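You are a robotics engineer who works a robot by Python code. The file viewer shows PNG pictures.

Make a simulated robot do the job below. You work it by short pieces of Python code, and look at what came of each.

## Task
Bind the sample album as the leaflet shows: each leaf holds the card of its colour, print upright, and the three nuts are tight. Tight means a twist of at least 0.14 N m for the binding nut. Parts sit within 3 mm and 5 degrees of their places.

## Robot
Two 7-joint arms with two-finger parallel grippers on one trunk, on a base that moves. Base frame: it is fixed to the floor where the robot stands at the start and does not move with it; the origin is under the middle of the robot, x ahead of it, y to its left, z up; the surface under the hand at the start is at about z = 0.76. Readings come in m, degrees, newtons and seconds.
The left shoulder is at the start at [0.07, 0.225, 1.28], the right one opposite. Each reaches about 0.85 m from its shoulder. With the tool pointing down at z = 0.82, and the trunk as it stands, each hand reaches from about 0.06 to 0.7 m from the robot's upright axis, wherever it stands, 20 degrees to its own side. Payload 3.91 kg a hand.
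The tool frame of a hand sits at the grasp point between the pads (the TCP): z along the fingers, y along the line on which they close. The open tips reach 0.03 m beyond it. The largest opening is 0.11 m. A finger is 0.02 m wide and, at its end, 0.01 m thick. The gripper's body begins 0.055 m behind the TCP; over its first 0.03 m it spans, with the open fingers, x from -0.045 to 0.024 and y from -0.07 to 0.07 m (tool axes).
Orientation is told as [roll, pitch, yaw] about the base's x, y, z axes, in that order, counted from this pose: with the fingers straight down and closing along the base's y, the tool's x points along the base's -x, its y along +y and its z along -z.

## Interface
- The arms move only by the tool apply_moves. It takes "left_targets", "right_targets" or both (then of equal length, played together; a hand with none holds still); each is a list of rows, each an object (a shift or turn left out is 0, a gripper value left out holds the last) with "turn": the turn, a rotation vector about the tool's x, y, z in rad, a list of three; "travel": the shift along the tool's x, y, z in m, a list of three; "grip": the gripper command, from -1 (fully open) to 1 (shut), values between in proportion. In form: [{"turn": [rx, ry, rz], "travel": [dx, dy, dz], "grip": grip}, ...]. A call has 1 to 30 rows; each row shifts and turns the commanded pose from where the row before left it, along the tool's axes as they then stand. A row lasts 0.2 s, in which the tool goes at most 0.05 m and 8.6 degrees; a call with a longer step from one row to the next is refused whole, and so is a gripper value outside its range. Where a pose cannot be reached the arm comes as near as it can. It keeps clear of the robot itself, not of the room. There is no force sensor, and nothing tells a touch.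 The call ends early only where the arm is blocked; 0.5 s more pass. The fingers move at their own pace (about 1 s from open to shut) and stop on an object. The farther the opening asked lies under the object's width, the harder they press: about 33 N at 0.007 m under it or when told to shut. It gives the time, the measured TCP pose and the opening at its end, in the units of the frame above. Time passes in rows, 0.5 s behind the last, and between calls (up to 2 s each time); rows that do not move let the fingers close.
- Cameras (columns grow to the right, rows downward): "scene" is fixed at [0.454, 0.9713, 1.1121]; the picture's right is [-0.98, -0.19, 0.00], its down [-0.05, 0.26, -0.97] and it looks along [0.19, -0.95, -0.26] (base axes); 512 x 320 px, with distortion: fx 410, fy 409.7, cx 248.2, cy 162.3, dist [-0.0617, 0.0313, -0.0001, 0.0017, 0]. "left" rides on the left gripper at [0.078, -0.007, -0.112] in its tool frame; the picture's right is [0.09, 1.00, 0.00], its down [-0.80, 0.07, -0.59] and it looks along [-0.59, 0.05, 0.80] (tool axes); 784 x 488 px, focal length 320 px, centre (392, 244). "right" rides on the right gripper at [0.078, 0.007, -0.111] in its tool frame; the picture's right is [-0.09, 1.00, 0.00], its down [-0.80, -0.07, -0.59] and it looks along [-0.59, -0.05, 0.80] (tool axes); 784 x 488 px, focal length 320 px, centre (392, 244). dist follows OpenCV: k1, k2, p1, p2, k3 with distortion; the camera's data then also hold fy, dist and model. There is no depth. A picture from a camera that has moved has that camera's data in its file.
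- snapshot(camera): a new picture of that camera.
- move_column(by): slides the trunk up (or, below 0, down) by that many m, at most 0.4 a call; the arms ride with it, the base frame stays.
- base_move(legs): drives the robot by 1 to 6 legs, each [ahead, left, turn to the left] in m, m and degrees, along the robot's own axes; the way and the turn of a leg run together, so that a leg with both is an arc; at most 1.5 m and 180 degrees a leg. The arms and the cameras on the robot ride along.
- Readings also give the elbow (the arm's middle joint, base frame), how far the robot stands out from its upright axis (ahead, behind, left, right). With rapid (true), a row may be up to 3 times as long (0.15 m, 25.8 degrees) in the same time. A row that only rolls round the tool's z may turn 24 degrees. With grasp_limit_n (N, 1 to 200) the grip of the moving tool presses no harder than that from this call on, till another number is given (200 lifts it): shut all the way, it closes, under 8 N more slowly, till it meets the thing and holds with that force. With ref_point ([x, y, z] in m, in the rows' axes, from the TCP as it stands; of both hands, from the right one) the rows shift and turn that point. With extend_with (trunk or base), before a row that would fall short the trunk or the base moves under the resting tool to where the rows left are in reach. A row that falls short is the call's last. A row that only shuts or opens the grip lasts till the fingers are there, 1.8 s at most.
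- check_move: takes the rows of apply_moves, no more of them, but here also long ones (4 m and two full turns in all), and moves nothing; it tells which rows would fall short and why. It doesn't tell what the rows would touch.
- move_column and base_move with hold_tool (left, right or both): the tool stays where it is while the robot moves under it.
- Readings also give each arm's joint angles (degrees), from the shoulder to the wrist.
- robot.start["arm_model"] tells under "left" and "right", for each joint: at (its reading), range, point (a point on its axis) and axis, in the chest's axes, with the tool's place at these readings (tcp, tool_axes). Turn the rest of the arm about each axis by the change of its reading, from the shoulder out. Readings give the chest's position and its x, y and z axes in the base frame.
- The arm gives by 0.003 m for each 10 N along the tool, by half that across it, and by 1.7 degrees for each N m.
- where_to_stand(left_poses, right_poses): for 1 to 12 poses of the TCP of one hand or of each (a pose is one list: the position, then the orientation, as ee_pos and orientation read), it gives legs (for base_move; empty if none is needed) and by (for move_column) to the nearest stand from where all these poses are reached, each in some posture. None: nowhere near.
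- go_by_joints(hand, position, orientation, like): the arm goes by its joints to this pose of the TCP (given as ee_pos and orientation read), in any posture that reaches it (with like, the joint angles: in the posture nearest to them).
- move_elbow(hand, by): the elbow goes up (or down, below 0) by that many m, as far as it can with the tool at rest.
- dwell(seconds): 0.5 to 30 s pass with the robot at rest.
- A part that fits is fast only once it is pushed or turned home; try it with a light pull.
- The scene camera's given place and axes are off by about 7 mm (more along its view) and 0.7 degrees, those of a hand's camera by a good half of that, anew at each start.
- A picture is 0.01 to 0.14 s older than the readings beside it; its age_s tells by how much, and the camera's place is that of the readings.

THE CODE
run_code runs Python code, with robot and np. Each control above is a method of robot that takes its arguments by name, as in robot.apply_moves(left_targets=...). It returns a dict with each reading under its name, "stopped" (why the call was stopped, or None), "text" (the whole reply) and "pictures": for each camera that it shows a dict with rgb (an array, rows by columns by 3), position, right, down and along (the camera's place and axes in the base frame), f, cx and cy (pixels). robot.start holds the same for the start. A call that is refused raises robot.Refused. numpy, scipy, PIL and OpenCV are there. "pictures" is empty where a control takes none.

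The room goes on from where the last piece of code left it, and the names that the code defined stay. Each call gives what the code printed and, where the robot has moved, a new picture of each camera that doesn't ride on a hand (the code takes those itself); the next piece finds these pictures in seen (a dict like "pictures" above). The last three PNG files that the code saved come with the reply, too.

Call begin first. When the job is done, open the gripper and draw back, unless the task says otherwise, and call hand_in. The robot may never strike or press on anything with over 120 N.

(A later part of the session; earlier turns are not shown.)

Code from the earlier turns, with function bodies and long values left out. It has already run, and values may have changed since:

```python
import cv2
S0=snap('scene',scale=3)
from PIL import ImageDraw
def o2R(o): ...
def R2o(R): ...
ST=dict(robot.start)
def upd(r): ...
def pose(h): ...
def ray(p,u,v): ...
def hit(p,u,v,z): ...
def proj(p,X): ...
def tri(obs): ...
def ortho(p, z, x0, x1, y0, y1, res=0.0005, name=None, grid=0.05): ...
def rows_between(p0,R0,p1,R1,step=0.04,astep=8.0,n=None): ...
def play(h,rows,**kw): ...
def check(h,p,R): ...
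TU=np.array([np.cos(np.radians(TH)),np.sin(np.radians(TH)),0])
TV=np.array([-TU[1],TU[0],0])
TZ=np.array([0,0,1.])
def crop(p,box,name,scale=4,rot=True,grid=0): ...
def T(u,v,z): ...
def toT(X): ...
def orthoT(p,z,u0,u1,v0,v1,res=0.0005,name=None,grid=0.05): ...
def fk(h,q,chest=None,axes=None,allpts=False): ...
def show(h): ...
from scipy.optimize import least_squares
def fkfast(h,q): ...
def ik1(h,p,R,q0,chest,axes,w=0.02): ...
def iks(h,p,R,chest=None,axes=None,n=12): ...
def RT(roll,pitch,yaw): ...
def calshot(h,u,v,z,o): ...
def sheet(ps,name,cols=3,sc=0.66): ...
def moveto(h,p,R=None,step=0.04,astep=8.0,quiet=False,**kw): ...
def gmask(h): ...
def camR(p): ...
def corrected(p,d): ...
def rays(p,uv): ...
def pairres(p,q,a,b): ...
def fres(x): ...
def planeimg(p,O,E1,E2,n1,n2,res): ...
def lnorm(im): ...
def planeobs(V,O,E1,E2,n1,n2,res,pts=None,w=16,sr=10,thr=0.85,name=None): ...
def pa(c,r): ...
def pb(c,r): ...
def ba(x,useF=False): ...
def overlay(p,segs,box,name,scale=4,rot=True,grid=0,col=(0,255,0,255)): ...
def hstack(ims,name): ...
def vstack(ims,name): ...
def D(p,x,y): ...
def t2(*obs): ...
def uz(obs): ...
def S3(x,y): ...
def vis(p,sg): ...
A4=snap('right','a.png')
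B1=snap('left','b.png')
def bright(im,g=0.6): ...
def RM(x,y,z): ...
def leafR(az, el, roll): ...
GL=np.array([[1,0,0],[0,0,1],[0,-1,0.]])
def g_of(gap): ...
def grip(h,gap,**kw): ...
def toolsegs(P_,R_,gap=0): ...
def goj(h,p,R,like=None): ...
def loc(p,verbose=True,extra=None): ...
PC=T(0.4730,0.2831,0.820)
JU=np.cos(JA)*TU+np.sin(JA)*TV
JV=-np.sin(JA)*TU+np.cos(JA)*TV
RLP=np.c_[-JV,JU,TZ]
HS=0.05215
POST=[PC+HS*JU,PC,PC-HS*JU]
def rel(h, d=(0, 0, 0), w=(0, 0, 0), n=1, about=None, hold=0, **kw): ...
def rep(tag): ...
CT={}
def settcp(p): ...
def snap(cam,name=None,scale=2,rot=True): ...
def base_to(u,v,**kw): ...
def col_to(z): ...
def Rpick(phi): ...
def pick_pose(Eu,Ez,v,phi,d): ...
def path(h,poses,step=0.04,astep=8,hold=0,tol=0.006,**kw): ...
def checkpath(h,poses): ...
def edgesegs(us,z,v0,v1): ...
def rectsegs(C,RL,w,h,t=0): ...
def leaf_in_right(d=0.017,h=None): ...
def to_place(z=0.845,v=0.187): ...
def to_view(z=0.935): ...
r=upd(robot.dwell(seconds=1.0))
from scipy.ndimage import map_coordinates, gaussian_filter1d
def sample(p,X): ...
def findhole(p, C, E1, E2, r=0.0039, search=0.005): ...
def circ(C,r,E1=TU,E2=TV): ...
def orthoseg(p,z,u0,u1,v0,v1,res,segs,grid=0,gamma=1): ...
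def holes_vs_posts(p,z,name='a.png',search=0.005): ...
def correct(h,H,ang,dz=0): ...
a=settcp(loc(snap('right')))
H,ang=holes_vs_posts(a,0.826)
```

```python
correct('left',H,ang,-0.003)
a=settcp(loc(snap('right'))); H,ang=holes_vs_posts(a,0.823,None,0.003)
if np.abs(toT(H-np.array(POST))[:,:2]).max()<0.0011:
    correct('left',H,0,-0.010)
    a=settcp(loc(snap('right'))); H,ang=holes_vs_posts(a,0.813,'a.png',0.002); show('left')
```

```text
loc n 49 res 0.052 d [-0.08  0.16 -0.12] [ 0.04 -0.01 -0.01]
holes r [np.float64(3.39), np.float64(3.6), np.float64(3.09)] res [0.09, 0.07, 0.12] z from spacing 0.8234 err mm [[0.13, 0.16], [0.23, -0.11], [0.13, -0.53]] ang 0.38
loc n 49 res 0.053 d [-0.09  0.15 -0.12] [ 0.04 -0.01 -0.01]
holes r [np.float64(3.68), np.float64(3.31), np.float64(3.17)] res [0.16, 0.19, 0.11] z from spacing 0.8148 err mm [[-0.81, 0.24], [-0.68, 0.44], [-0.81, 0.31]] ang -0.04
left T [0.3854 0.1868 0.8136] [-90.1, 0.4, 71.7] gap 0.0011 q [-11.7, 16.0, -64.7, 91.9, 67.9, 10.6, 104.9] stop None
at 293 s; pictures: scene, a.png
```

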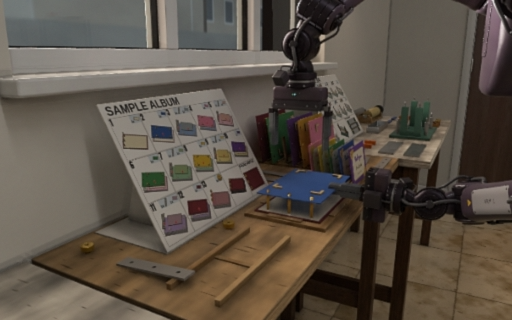

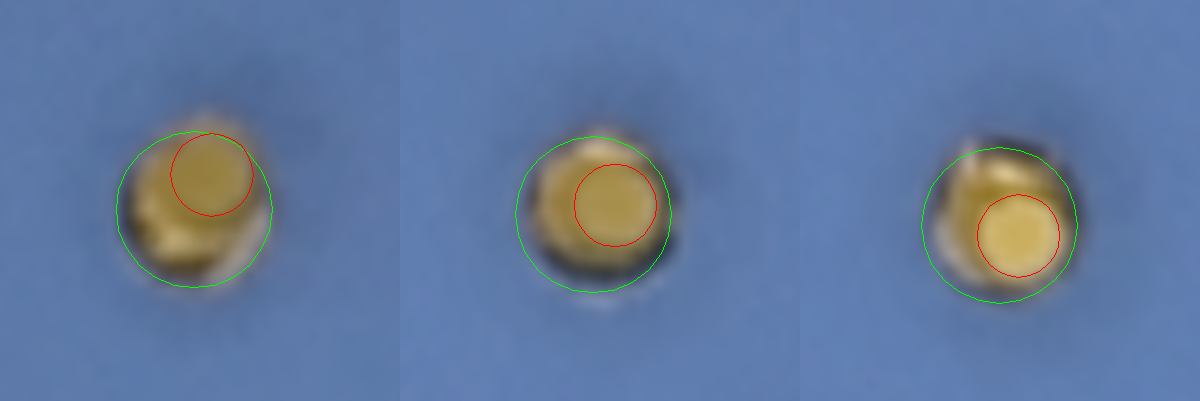

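```python
rel('left',T(0.0005,0,-0.018),n=5,hold=1); show('left')
b=snap('left','b.png',1.5)
grip('left',0.006)
a=snap('right'); crop(a,(192,0,592,300),'a.png',2)
```

```text
left T [0.3861 0.1857 0.7967] [-90.1, 0.4, 71.7] gap 0.0011 q [-11.5, 14.3, -63.7, 87.2, 67.4, 12.4, 107.5] stop None
left gap 0.0063
at 296 s; pictures: scene, b.png, a.png
```

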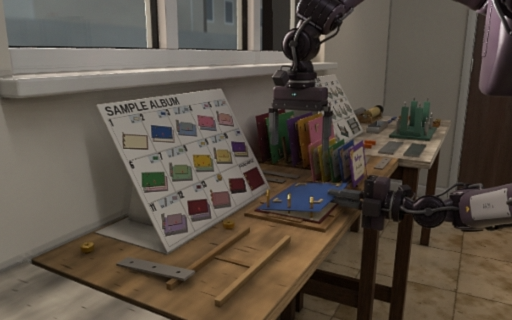

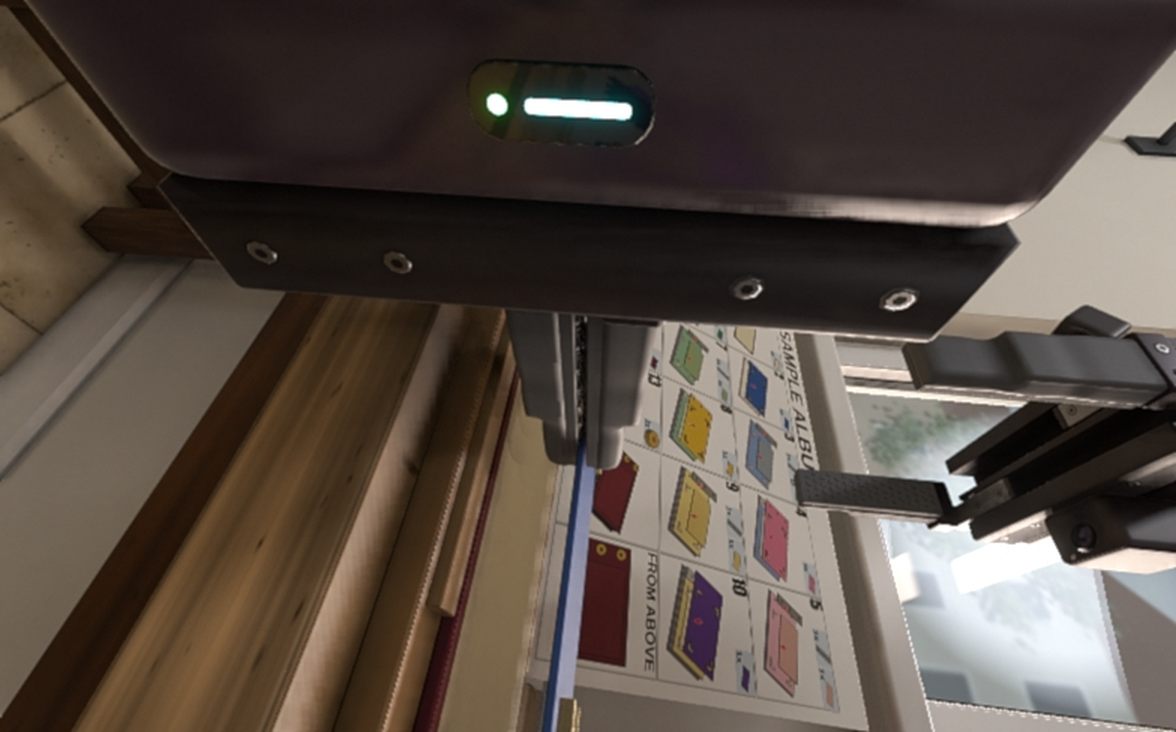

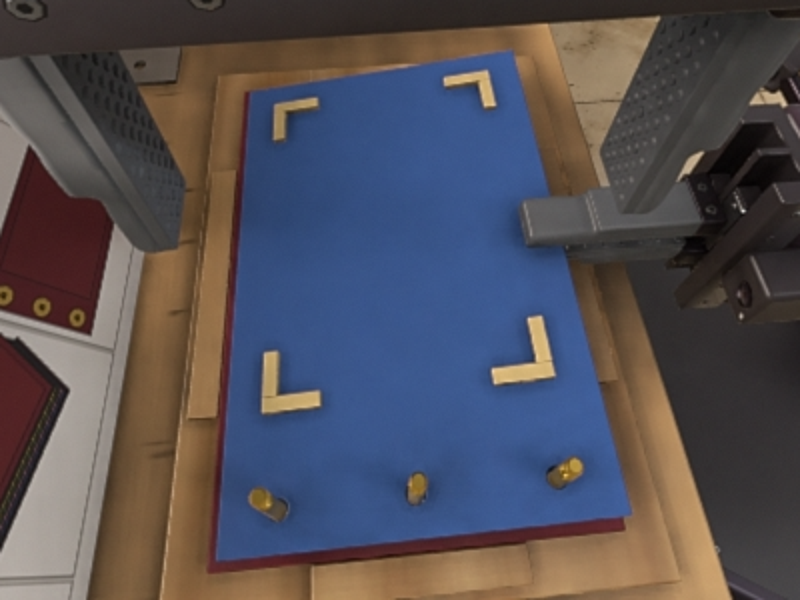

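```python
rel('left',T(-0.004,0,-0.003),n=2); rel('left',T(-0.032,0,0),n=8,hold=2); show('left')
a=settcp(loc(snap('right'))); orthoT(a,0.7745,0.38,0.57,0.06,0.32,0.0002,'a.png',0.02)
b=snap('left','b.png',1.5)
```

```text
left T [0.3507 0.1853 0.7926] [-90.0, 0.4, 71.8] gap 0.0062 q [-15.8, 14.8, -64.9, 88.7, 69.6, 15.7, 106.9] stop None
loc n 49 res 0.054 d [-0.18  0.15 -0.08] [ 0.03 -0.01 -0.01]
at 298 s; pictures: scene, a.png, b.png
```

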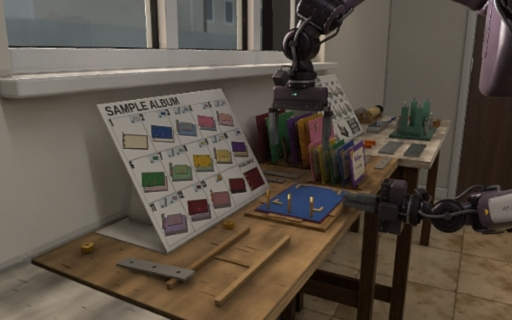

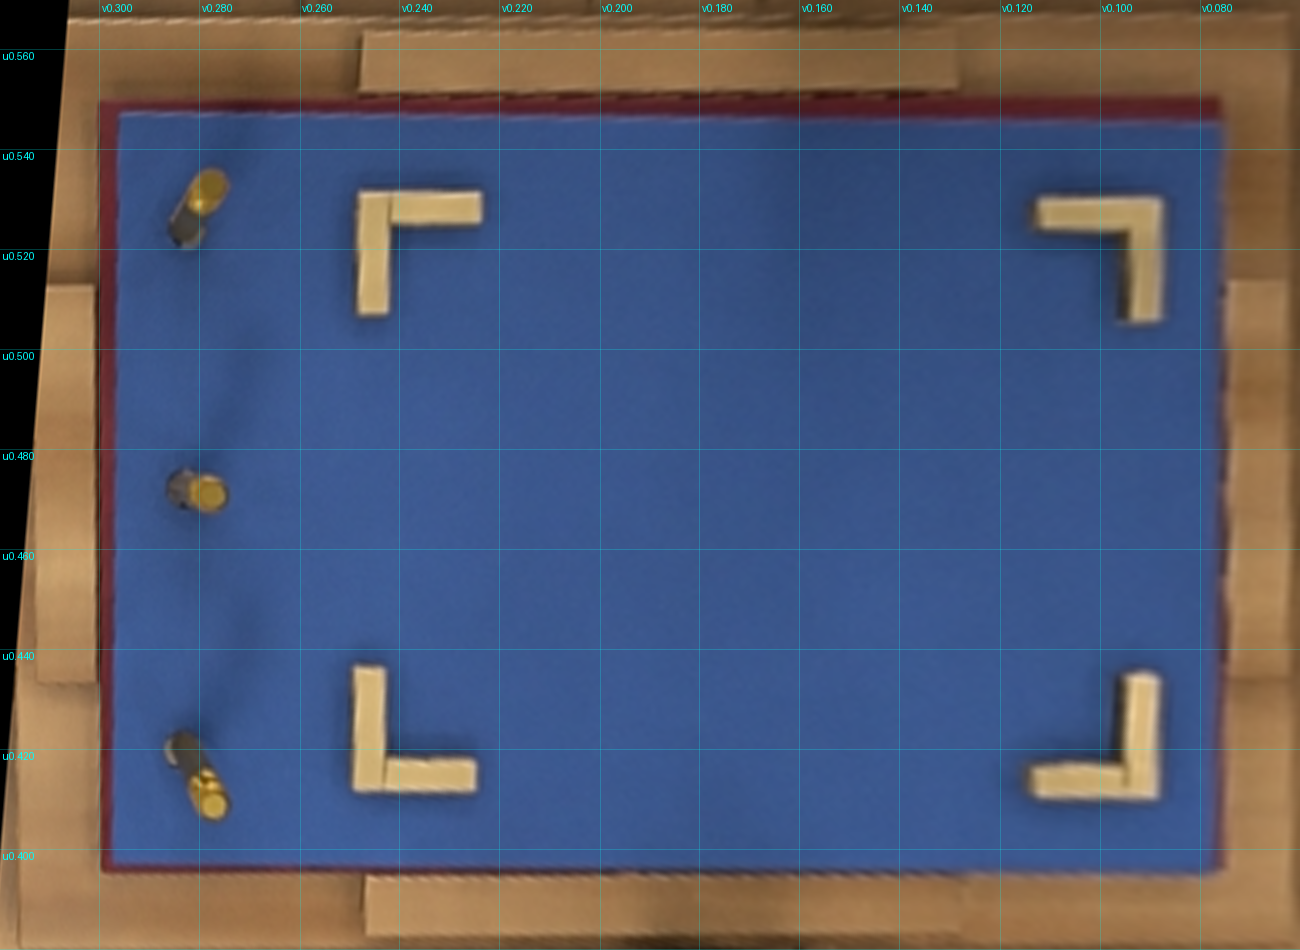

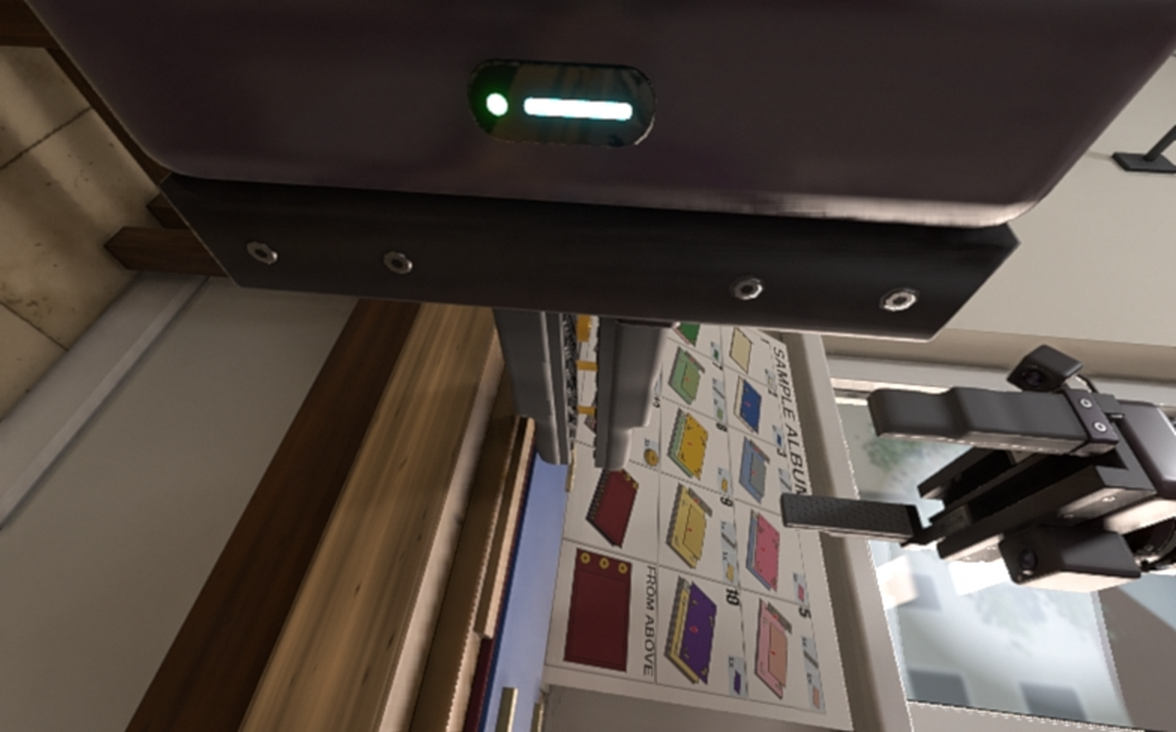

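```python
path('left',[(T(0.34,0.22,0.84),RLP@GL),(T(0.40,0.40,0.95),RLP@GL)])
path('left',[(T(0.42,0.50,0.98),RT(0,0,-90))],astep=6)
print(toT(ST['left_elbow']))
path('right',[(T(0.44,0.13,0.88),RT(0,0,270),0.02),(T(0.417,0.111,0.825),RT(0,0,270))],hold=2)
a=settcp(loc(snap('right','b.png'))); print(toT(a['tcp'][0]))
orthoT(a,0.779,0.38,0.57,0.06,0.2,0.0002,'a.png',0.01)
```

```text
left T [0.4002 0.4011 0.9491] [-89.9, -0.4, 71.7] gap 0.0062 q [-23.2, 64.8, -48.2, 129.6, 68.1, -5.3, 119.3] stop None
left T [0.42   0.5001 0.9807] [0.0, -0.1, -108.2] gap 0.0062 q [-24.1, 147.0, -3.5, 117.4, -32.3, 28.3, 55.0] stop None
[0.18914019 0.52525301 1.4398    ]
right T [0.4189 0.111  0.8253] [0.2, -0.1, -108.3] gap 0.0199 q [102.2, 6.8, -130.4, 98.5, -49.9, 6.4, -90.4] stop None
loc: few points 0
[0.41935252 0.11015127 0.82548334]
at 309 s; pictures: scene, b.png, a.png
```

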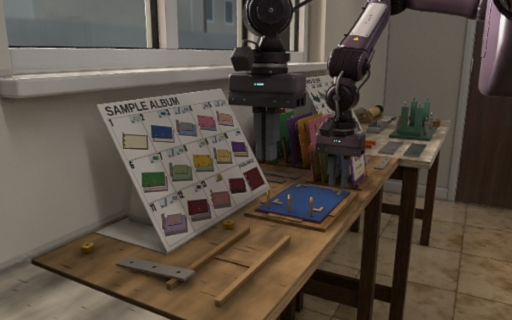

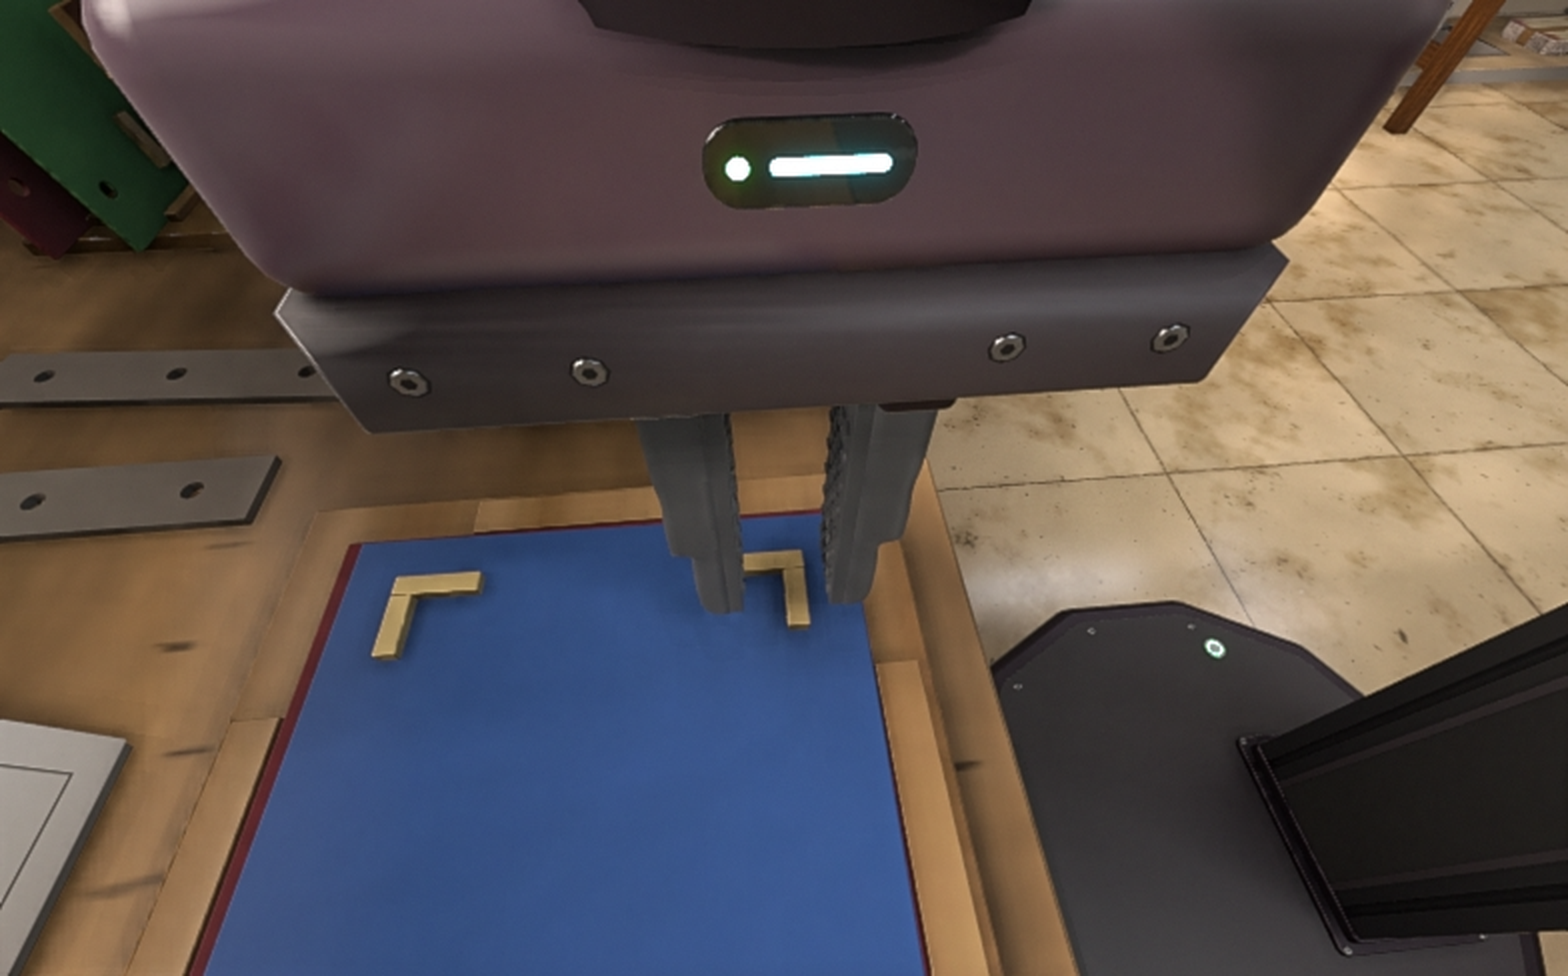

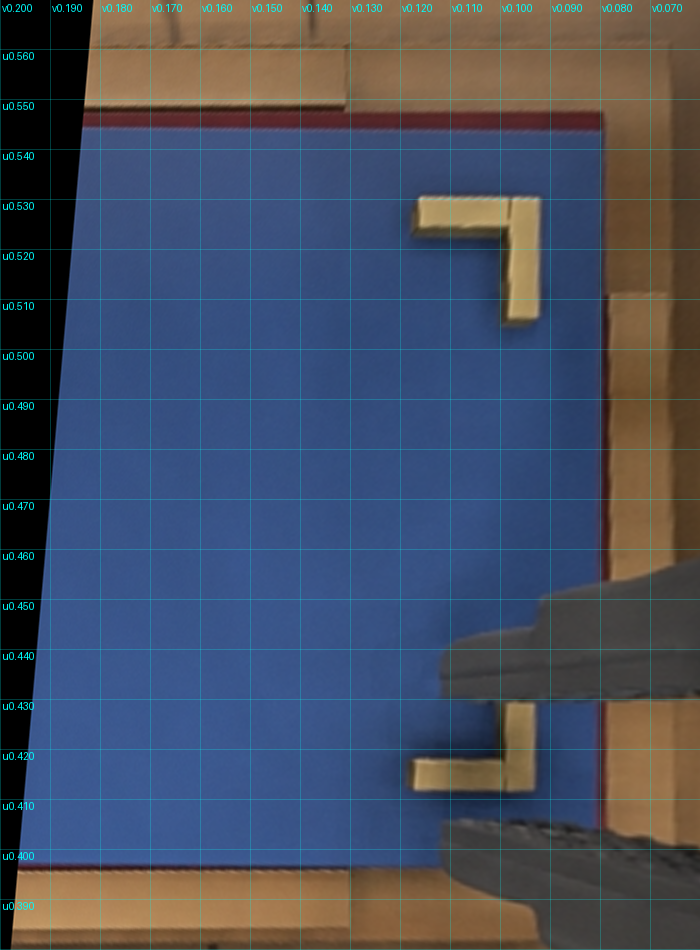

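```python
rel('right',T(-0.001,0.004,-0.0195),n=4,hold=2); show('right')
a=snap('right'); print(toT(a['tcp'][0])); i1=orthoT(a,0.779,0.385,0.445,0.07,0.14,0.0001,None,0.01)
rel('right',T(0.0058,0,0),n=6,hold=2); show('right')
a=snap('right'); print(toT(a['tcp'][0])); i2=orthoT(a,0.779,0.385,0.445,0.07,0.14,0.0001,None,0.01)
hstack([i1,i2],'a.png')
rel('right',T(-0.002,0,0)); rel('right',T(0,0,0.04),n=2)
path('right',[(T(0.477,0.18,0.93),RT(0,0,270),0.11),(T(0.477,0.225,0.93),RT(0,0,270))],hold=3)
a=settcp(loc(snap('right'))); orthoT(a,0.7745,0.38,0.57,0.06,0.32,0.0002,'b.png',0.02)
```

```text
right T [0.4172 0.1147 0.8043] [0.1, -0.1, -108.3] gap 0.0199 q [99.4, 5.1, -131.4, 95.8, -48.8, 5.2, -90.9] stop None
[0.41785625 0.11388625 0.80490698]
right T [0.4231 0.115  0.8058] [0.0, 0.1, -108.3] gap 0.0197 q [99.3, 5.0, -131.5, 94.7, -48.7, 5.9, -91.6] stop None
[0.42366579 0.11340885 0.80626367]
right T [0.4777 0.2225 0.9296] [0.1, 0.0, -108.2] gap 0.1102 q [109.2, -9.7, -121.3, 76.1, -60.1, 26.0, -92.6] stop None
loc n 42 res 0.049 d [-0.64 -0.06 -0.34] [ 0.03 -0.01 -0.02]
at 316 s; pictures: scene, a.png, b.png
```

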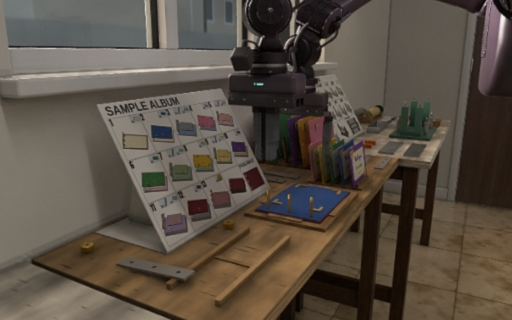

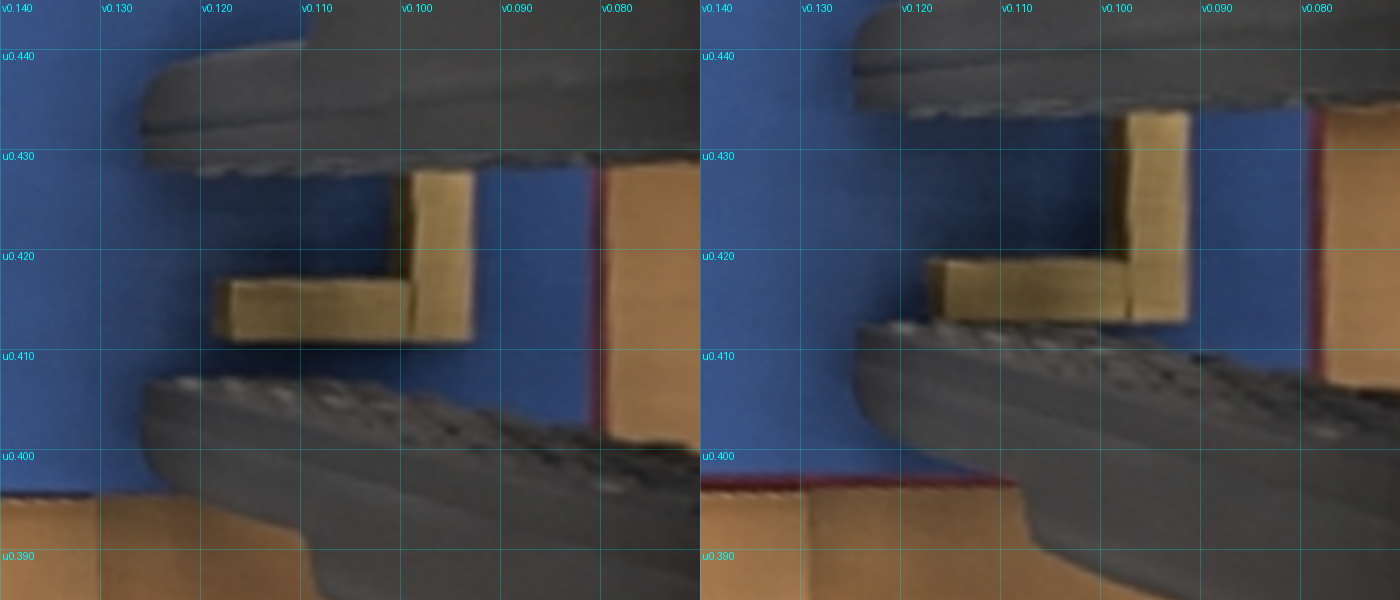

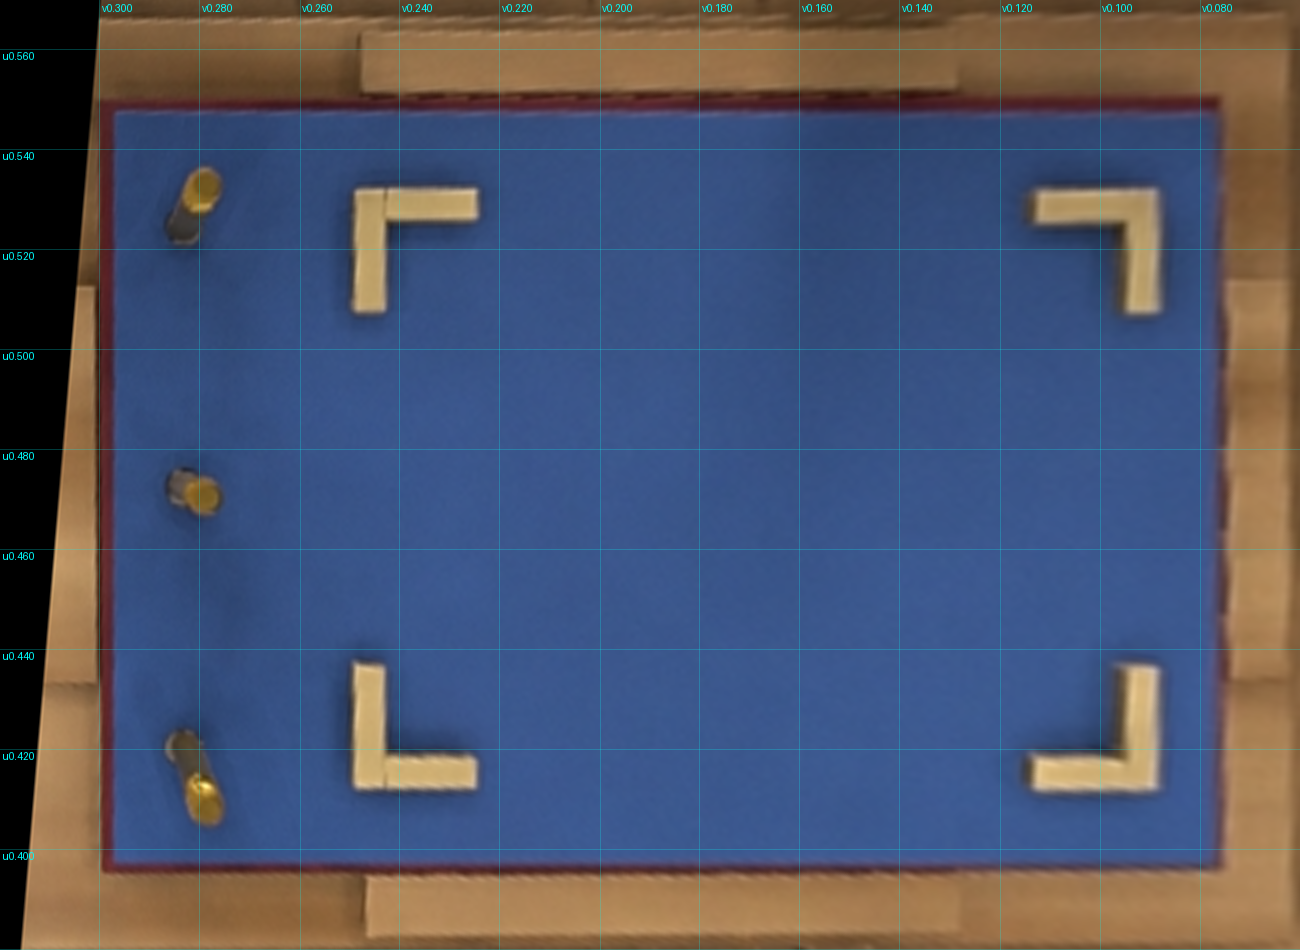

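```python
def findtips(p,name=None,search=0.003):
    out=[]
    for X in POST:
        C=X-[0,0,0.002]; away=(C-p['position'])[:2]; a0=np.arctan2(toT(np.r_[away,0])[1],toT(np.r_[away,0])[0])
        for it in range(3):
            th=a0+np.linspace(-1.75,1.75,30); rs=np.arange(0.0052 if it==0 else 0.0042,0.0015,-0.00005); d=np.cos(th)[:,None]*TU+np.sin(th)[:,None]*TV
            pr=np.sqrt(sample(p,C+rs[None,:,None]*d[:,None,:])); g=np.linalg.norm(gaussian_filter1d(pr,4,axis=1,order=1),axis=-1); g[:,:5]=0;g[:,-5:]=0
            re=rs[g.argmax(1)]*1000; A=np.c_[np.cos(th),np.sin(th),np.ones(len(th))]
            s=least_squares(lambda x:np.r_[A@x-re,(x[2]-3.0)*1.0],[0,0,3],loss='cauchy',f_scale=0.2); C=C+(s.x[0]*TU+s.x[1]*TV)/1000
        out.append(C); 
    out=np.array(out); print('tips-POST mm',np.round(toT(out-np.array(POST))[:,:2]*1000,2).tolist())
    if name: hstack([orthoseg(p,0.818,toT(X)[0]-0.008,toT(X)[0]+0.008,0.275,0.291,0.00005,[(circ(C,0.003),(0,255,0,255)),(circ(X,0.002),(255,0,0,255))],gamma=0.7) for X,C in zip(POST,out)],name)
    return out
def setposts(tp):
    global PC,POST,JU,JV,RLP
    PC=np.r_[tp.mean(0)[:2],0.82]; d=tp[0]-tp[2]; d[2]=0; JU=d/np.linalg.norm(d); JV=np.cross(TZ,JU); POST=[PC+HS*JU,PC,PC-HS*JU]; RLP=np.c_[-JV,JU,TZ]
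    print('posts',np.round(toT(PC),4),round(np.degrees(np.arctan2(JU@TV,JU@TU)),2))
tp=findtips(a,'a.png'); VIEW1=a
def right_home():
    path('right',[(T(0.48,0.08,1.02),RT(0,0,260)),(T(0.45,-0.05,1.04),RT(0,0,180)),(T(0.42,-0.10,1.07),RT(0,0,90))])
right_home()
for o in iks('left',T(0.45,0.52,1.02),RT(0,0,0),n=8): print(o)
```

```text
tips-POST mm [[0.21, -0.02], [0.09, 0.73], [-0.48, -0.02]]
right T [ 0.4192 -0.1012  1.0697] [0.0, -0.2, 71.7] gap 0.1102 q [139.9, 49.5, -128.2, 118.0, -77.9, 27.8, 60.8] stop None
(0.0, array([144.,  -4., 145., 109.,  29.,  38., 172.]), array([0.26, 0.35, 1.45]))
at 322 s; pictures: scene, a.png
```

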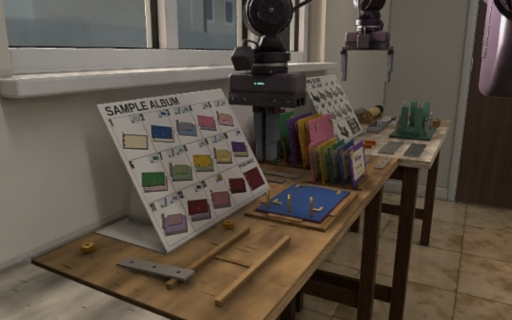

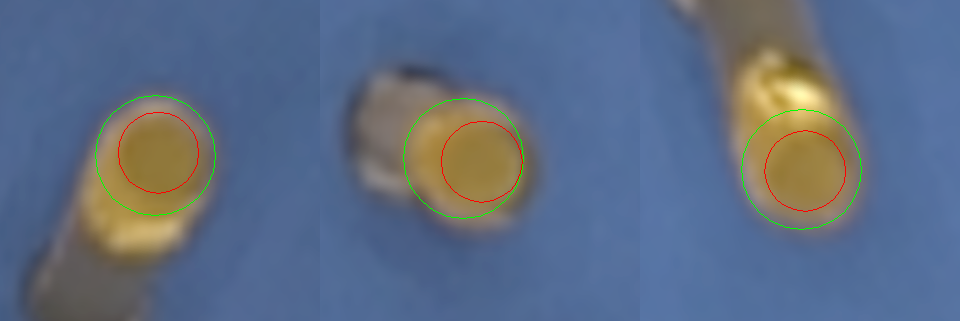

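```python
col_to(1.29)
goj('left',T(0.42,0.52,1.03),RT(0,0,0),like=[120,68,-130,112,-70,8,122])
base_to(0.0,0.26)
path('left',[(T(0.52,0.61,0.90),RT(0,0,0),0.05)],hold=2)
S1=settcp(loc(snap('left','a.png')))
path('left',[(T(0.56,0.60,0.88),RT(0,0,-75))],hold=2)
S2=settcp(loc(snap('left','b.png')))
```

```text
left T [0.42   0.5198 1.0303] [-0.1, 0.1, -18.6] gap 0.0062 q [121.4, 73.3, -125.4, 108.1, -82.5, 6.7, 122.5] stop None
base [-0.005  0.261] -18.1 None
left T [0.5208 0.6079 0.9011] [0.3, 0.0, -18.5] gap 0.0503 q [96.4, 48.4, -124.6, 80.8, -61.1, 8.4, 123.3] stop None
loc: few points 7
left T [0.5604 0.6008 0.8807] [0.1, -0.1, -93.2] gap 0.0503 q [90.3, 40.4, -121.8, 66.9, -60.2, 12.0, 45.1] stop None
loc: few points 2
at 335 s; pictures: scene, a.png, b.png
```

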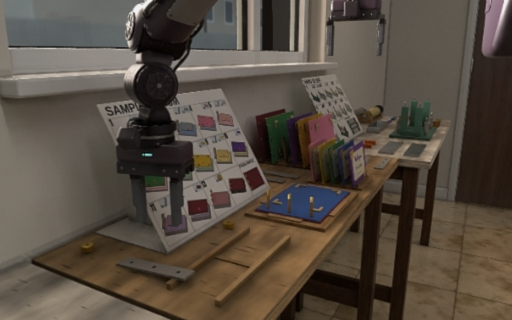

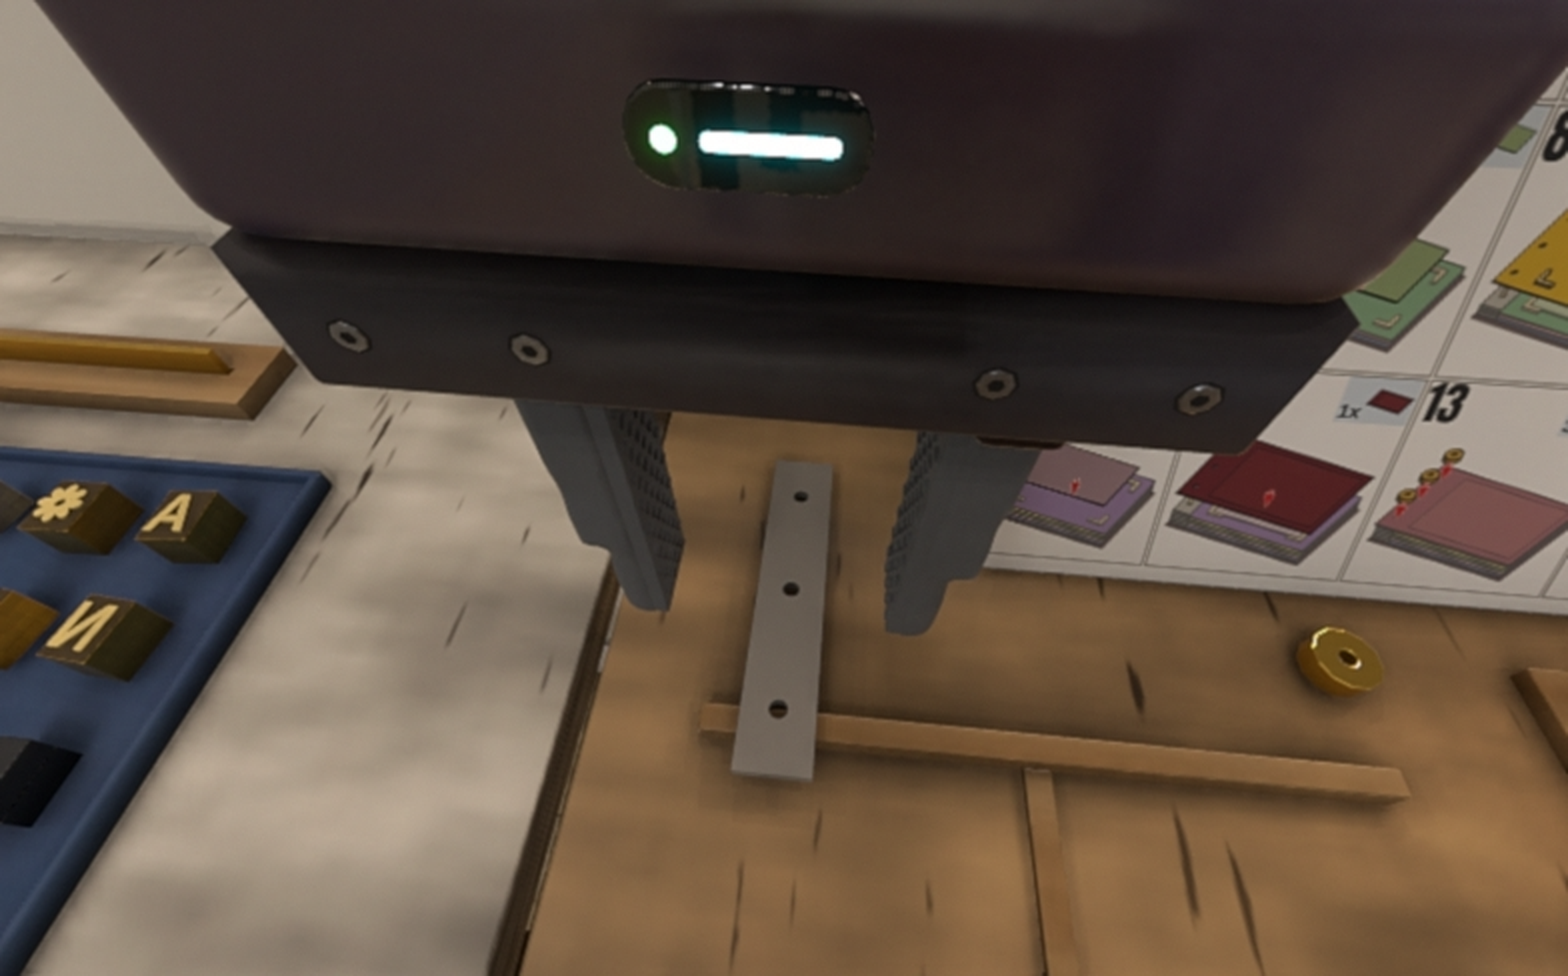

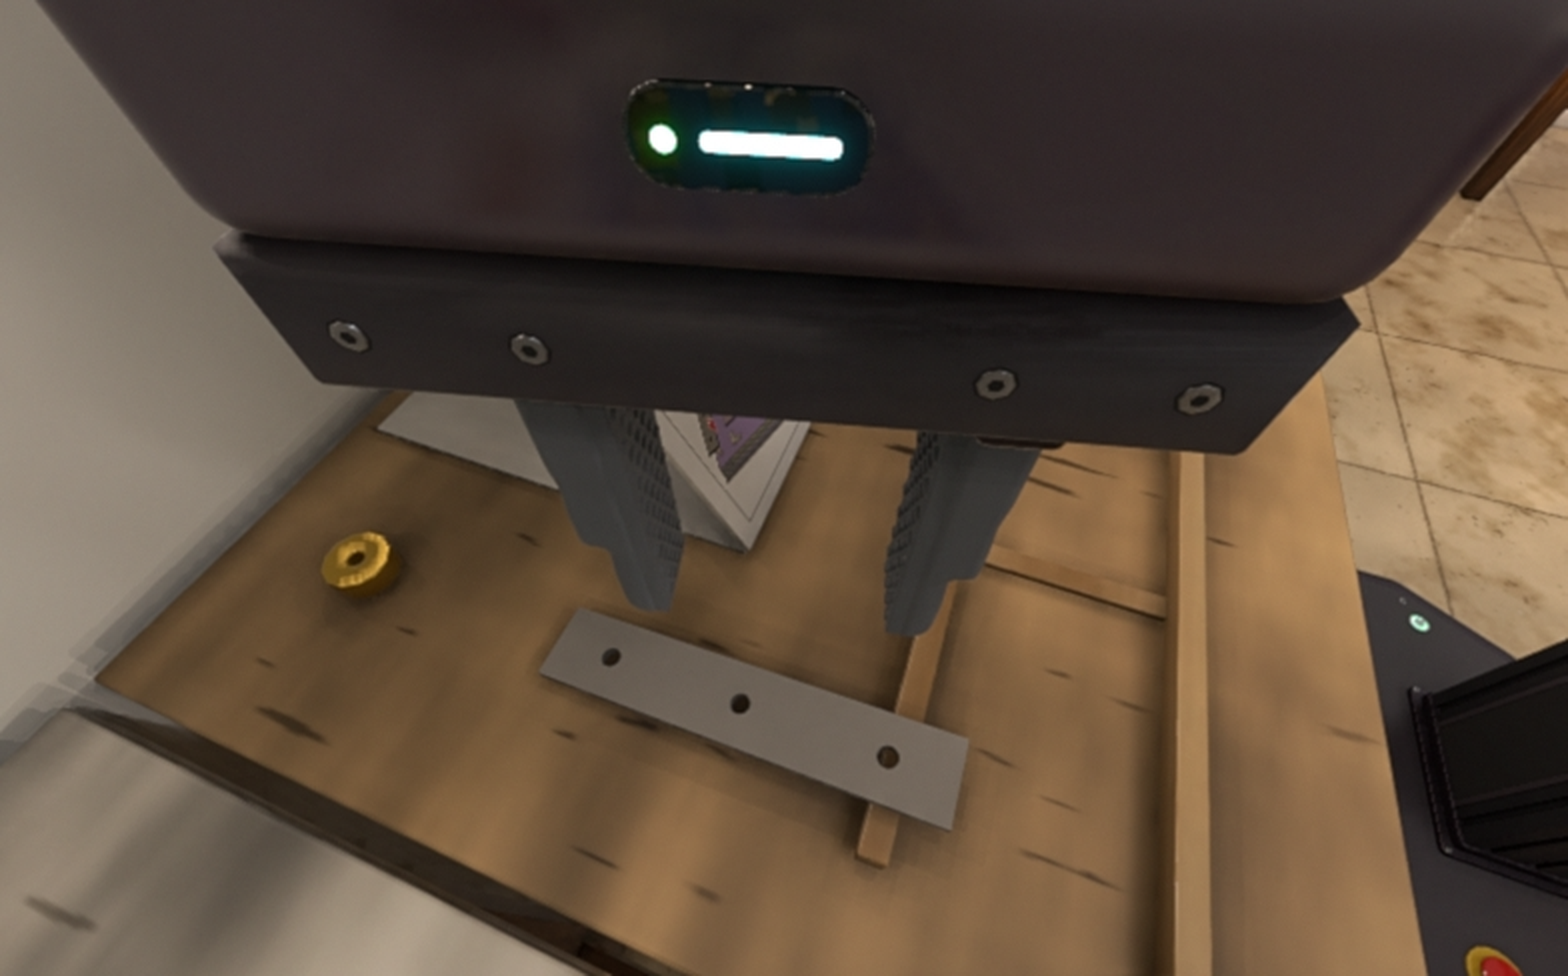

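```python
cs=[t2((S1,776,460),(S2,541,671)),t2((S1,833,464),(S2,579,607)),t2((S1,813,777),(S2,968,739)),t2((S1,732,770),(S2,951,828))]
hs=[t2((S1,800.5,496),(S2,611,657)),t2((S1,791,589),(S2,740,703)),t2((S1,778,709),(S2,888,756))]
print('nut');t2((S2,357,557),(B1,813,561)); t2((S1,1348,657),(B1,1284,852))
print([round(float(np.linalg.norm(cs[i]-cs[(i+1)%4])),4) for i in range(4)])
d=(cs[0]+cs[1]-cs[2]-cs[3]);d/=np.linalg.norm(d);print(toT(d),np.degrees(np.arcsin(d[2])),toT(np.mean(cs,0)))
crop(A4,(310,40,560,120),'a.png',6)
```

```text
[0.6465 0.6231 0.7644] [(-0.1, 0.1), (-0.0, -0.1)]
[0.6493 0.5946 0.761 ] [(0.1, -0.1), (0.1, 0.2)]
[0.4979 0.5944 0.7764] [(0.2, -0.2), (0.1, 0.3)]
[0.4974 0.6224 0.7769] [(-0.1, 0.1), (-0.1, -0.1)]
[0.6254 0.6091 0.7644] [(0.0, -0.0), (0.0, 0.1)]
[0.573  0.6088 0.7692] [(-0.0, 0.0), (-0.0, -0.1)]
[0.5205 0.6087 0.7748] [(-0.1, 0.1), (-0.1, -0.2)]
nut
[0.7336 0.613  0.775 ] [(-0.5, -1.1), (-0.4, 0.6)]
[0.5618 0.3915 0.7754] [(0.1, -0.1), (-0.1, 0.1)]
[0.0288, 0.1522, 0.028, 0.1497]
[ 0.99570629  0.00296338 -0.09252134] -5.308674760593118 [0.57275824 0.60862149 0.7696396 ]
at 335 s; pictures: a.png
```

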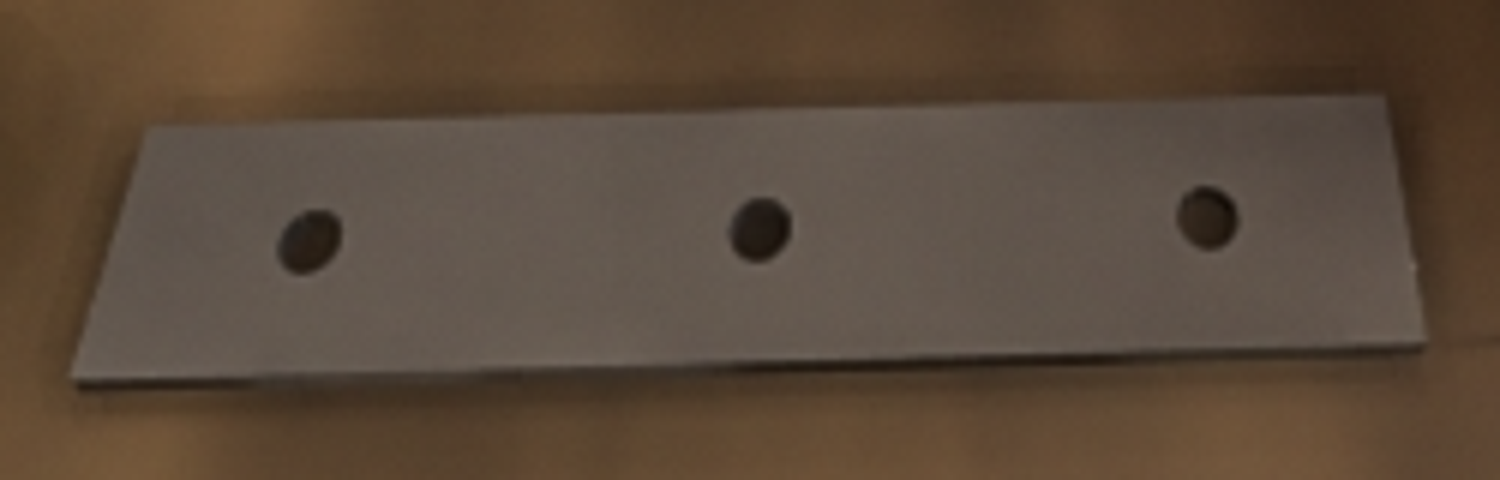

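```python
Rg=RT(0,5.5,0.2); Cg=T(0.5729,0.6087,0.7695)
path('left',[(T(0.57,0.61,0.87),RT(0,0,0),0.044),(Cg-Rg[:,2]*0.045,Rg)],hold=2)
def strip_in_tool(p,zt,name=None,search=0.004):
    P_,R_=p['tcp']; H=[findhole(p,P_+R_@np.array([x,0,zt]),R_[:,0],R_[:,1],r=0.0037,search=search) for x in(HS,0)]
    Ht=np.array([R_.T@(h[0]-P_) for h in H]); c=CT[p['hand']][0]; k=HS/np.linalg.norm(Ht[0]-Ht[1]); H2=c+(Ht-c)*k
    print('holes in tool mm',np.round(Ht*1000,2).tolist(),'z by spacing',round(H2[0,2]*1000,1),'r',[round(h[1],2) for h in H])
    if name: overlay(p,[circ(h[0],0.0037,R_[:,0],R_[:,1]) for h in H]+toolsegs(P_,R_,ST[p['hand']+'_finger_gap']),(272,0,512,280),name,3)
    return Ht,H2
a=snap('left'); Ht,H2=strip_in_tool(a,0.045,'a.png')
```

```text
left T [0.5757 0.6076 0.8122] [-0.1, 5.6, -17.9] gap 0.0442 q [73.8, 23.7, -113.4, 30.6, -66.3, 18.0, 103.4] stop None
holes in tool mm [[47.76, 3.53, 45.0], [1.12, 2.77, 45.0]] z by spacing 63.7 r [np.float64(3.31), np.float64(4.26)]
at 339 s; pictures: scene, a.png
```

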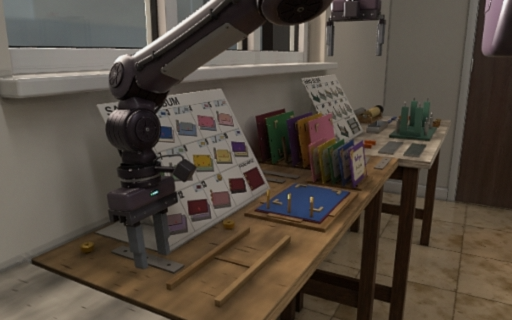

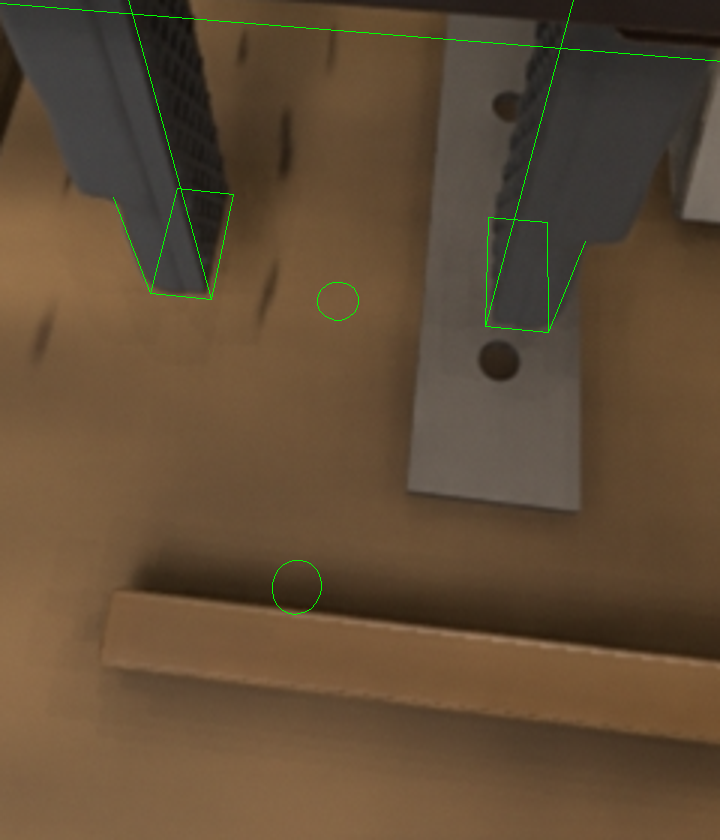

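```python
path('left',[(T(0.57,0.61,0.87),RT(0,0,0))],hold=2)
S3=snap('left','a.png')
orthoT(S3,0.763,0.48,0.72,0.5,0.7,0.0002,'b.png',0.02)
sc=snap('scene')
hstack([crop(S0,(60,200,260,320),None,4,False),crop(sc,(60,200,260,320),None,4,False)],'c.png')
```

```text
left T [0.57   0.6106 0.8685] [-0.1, -0.1, -18.5] gap 0.0442 q [80.2, 40.3, -105.1, 57.8, -67.4, 4.8, 109.5] stop None
at 341 s; pictures: scene, a.png, b.png, c.png
```

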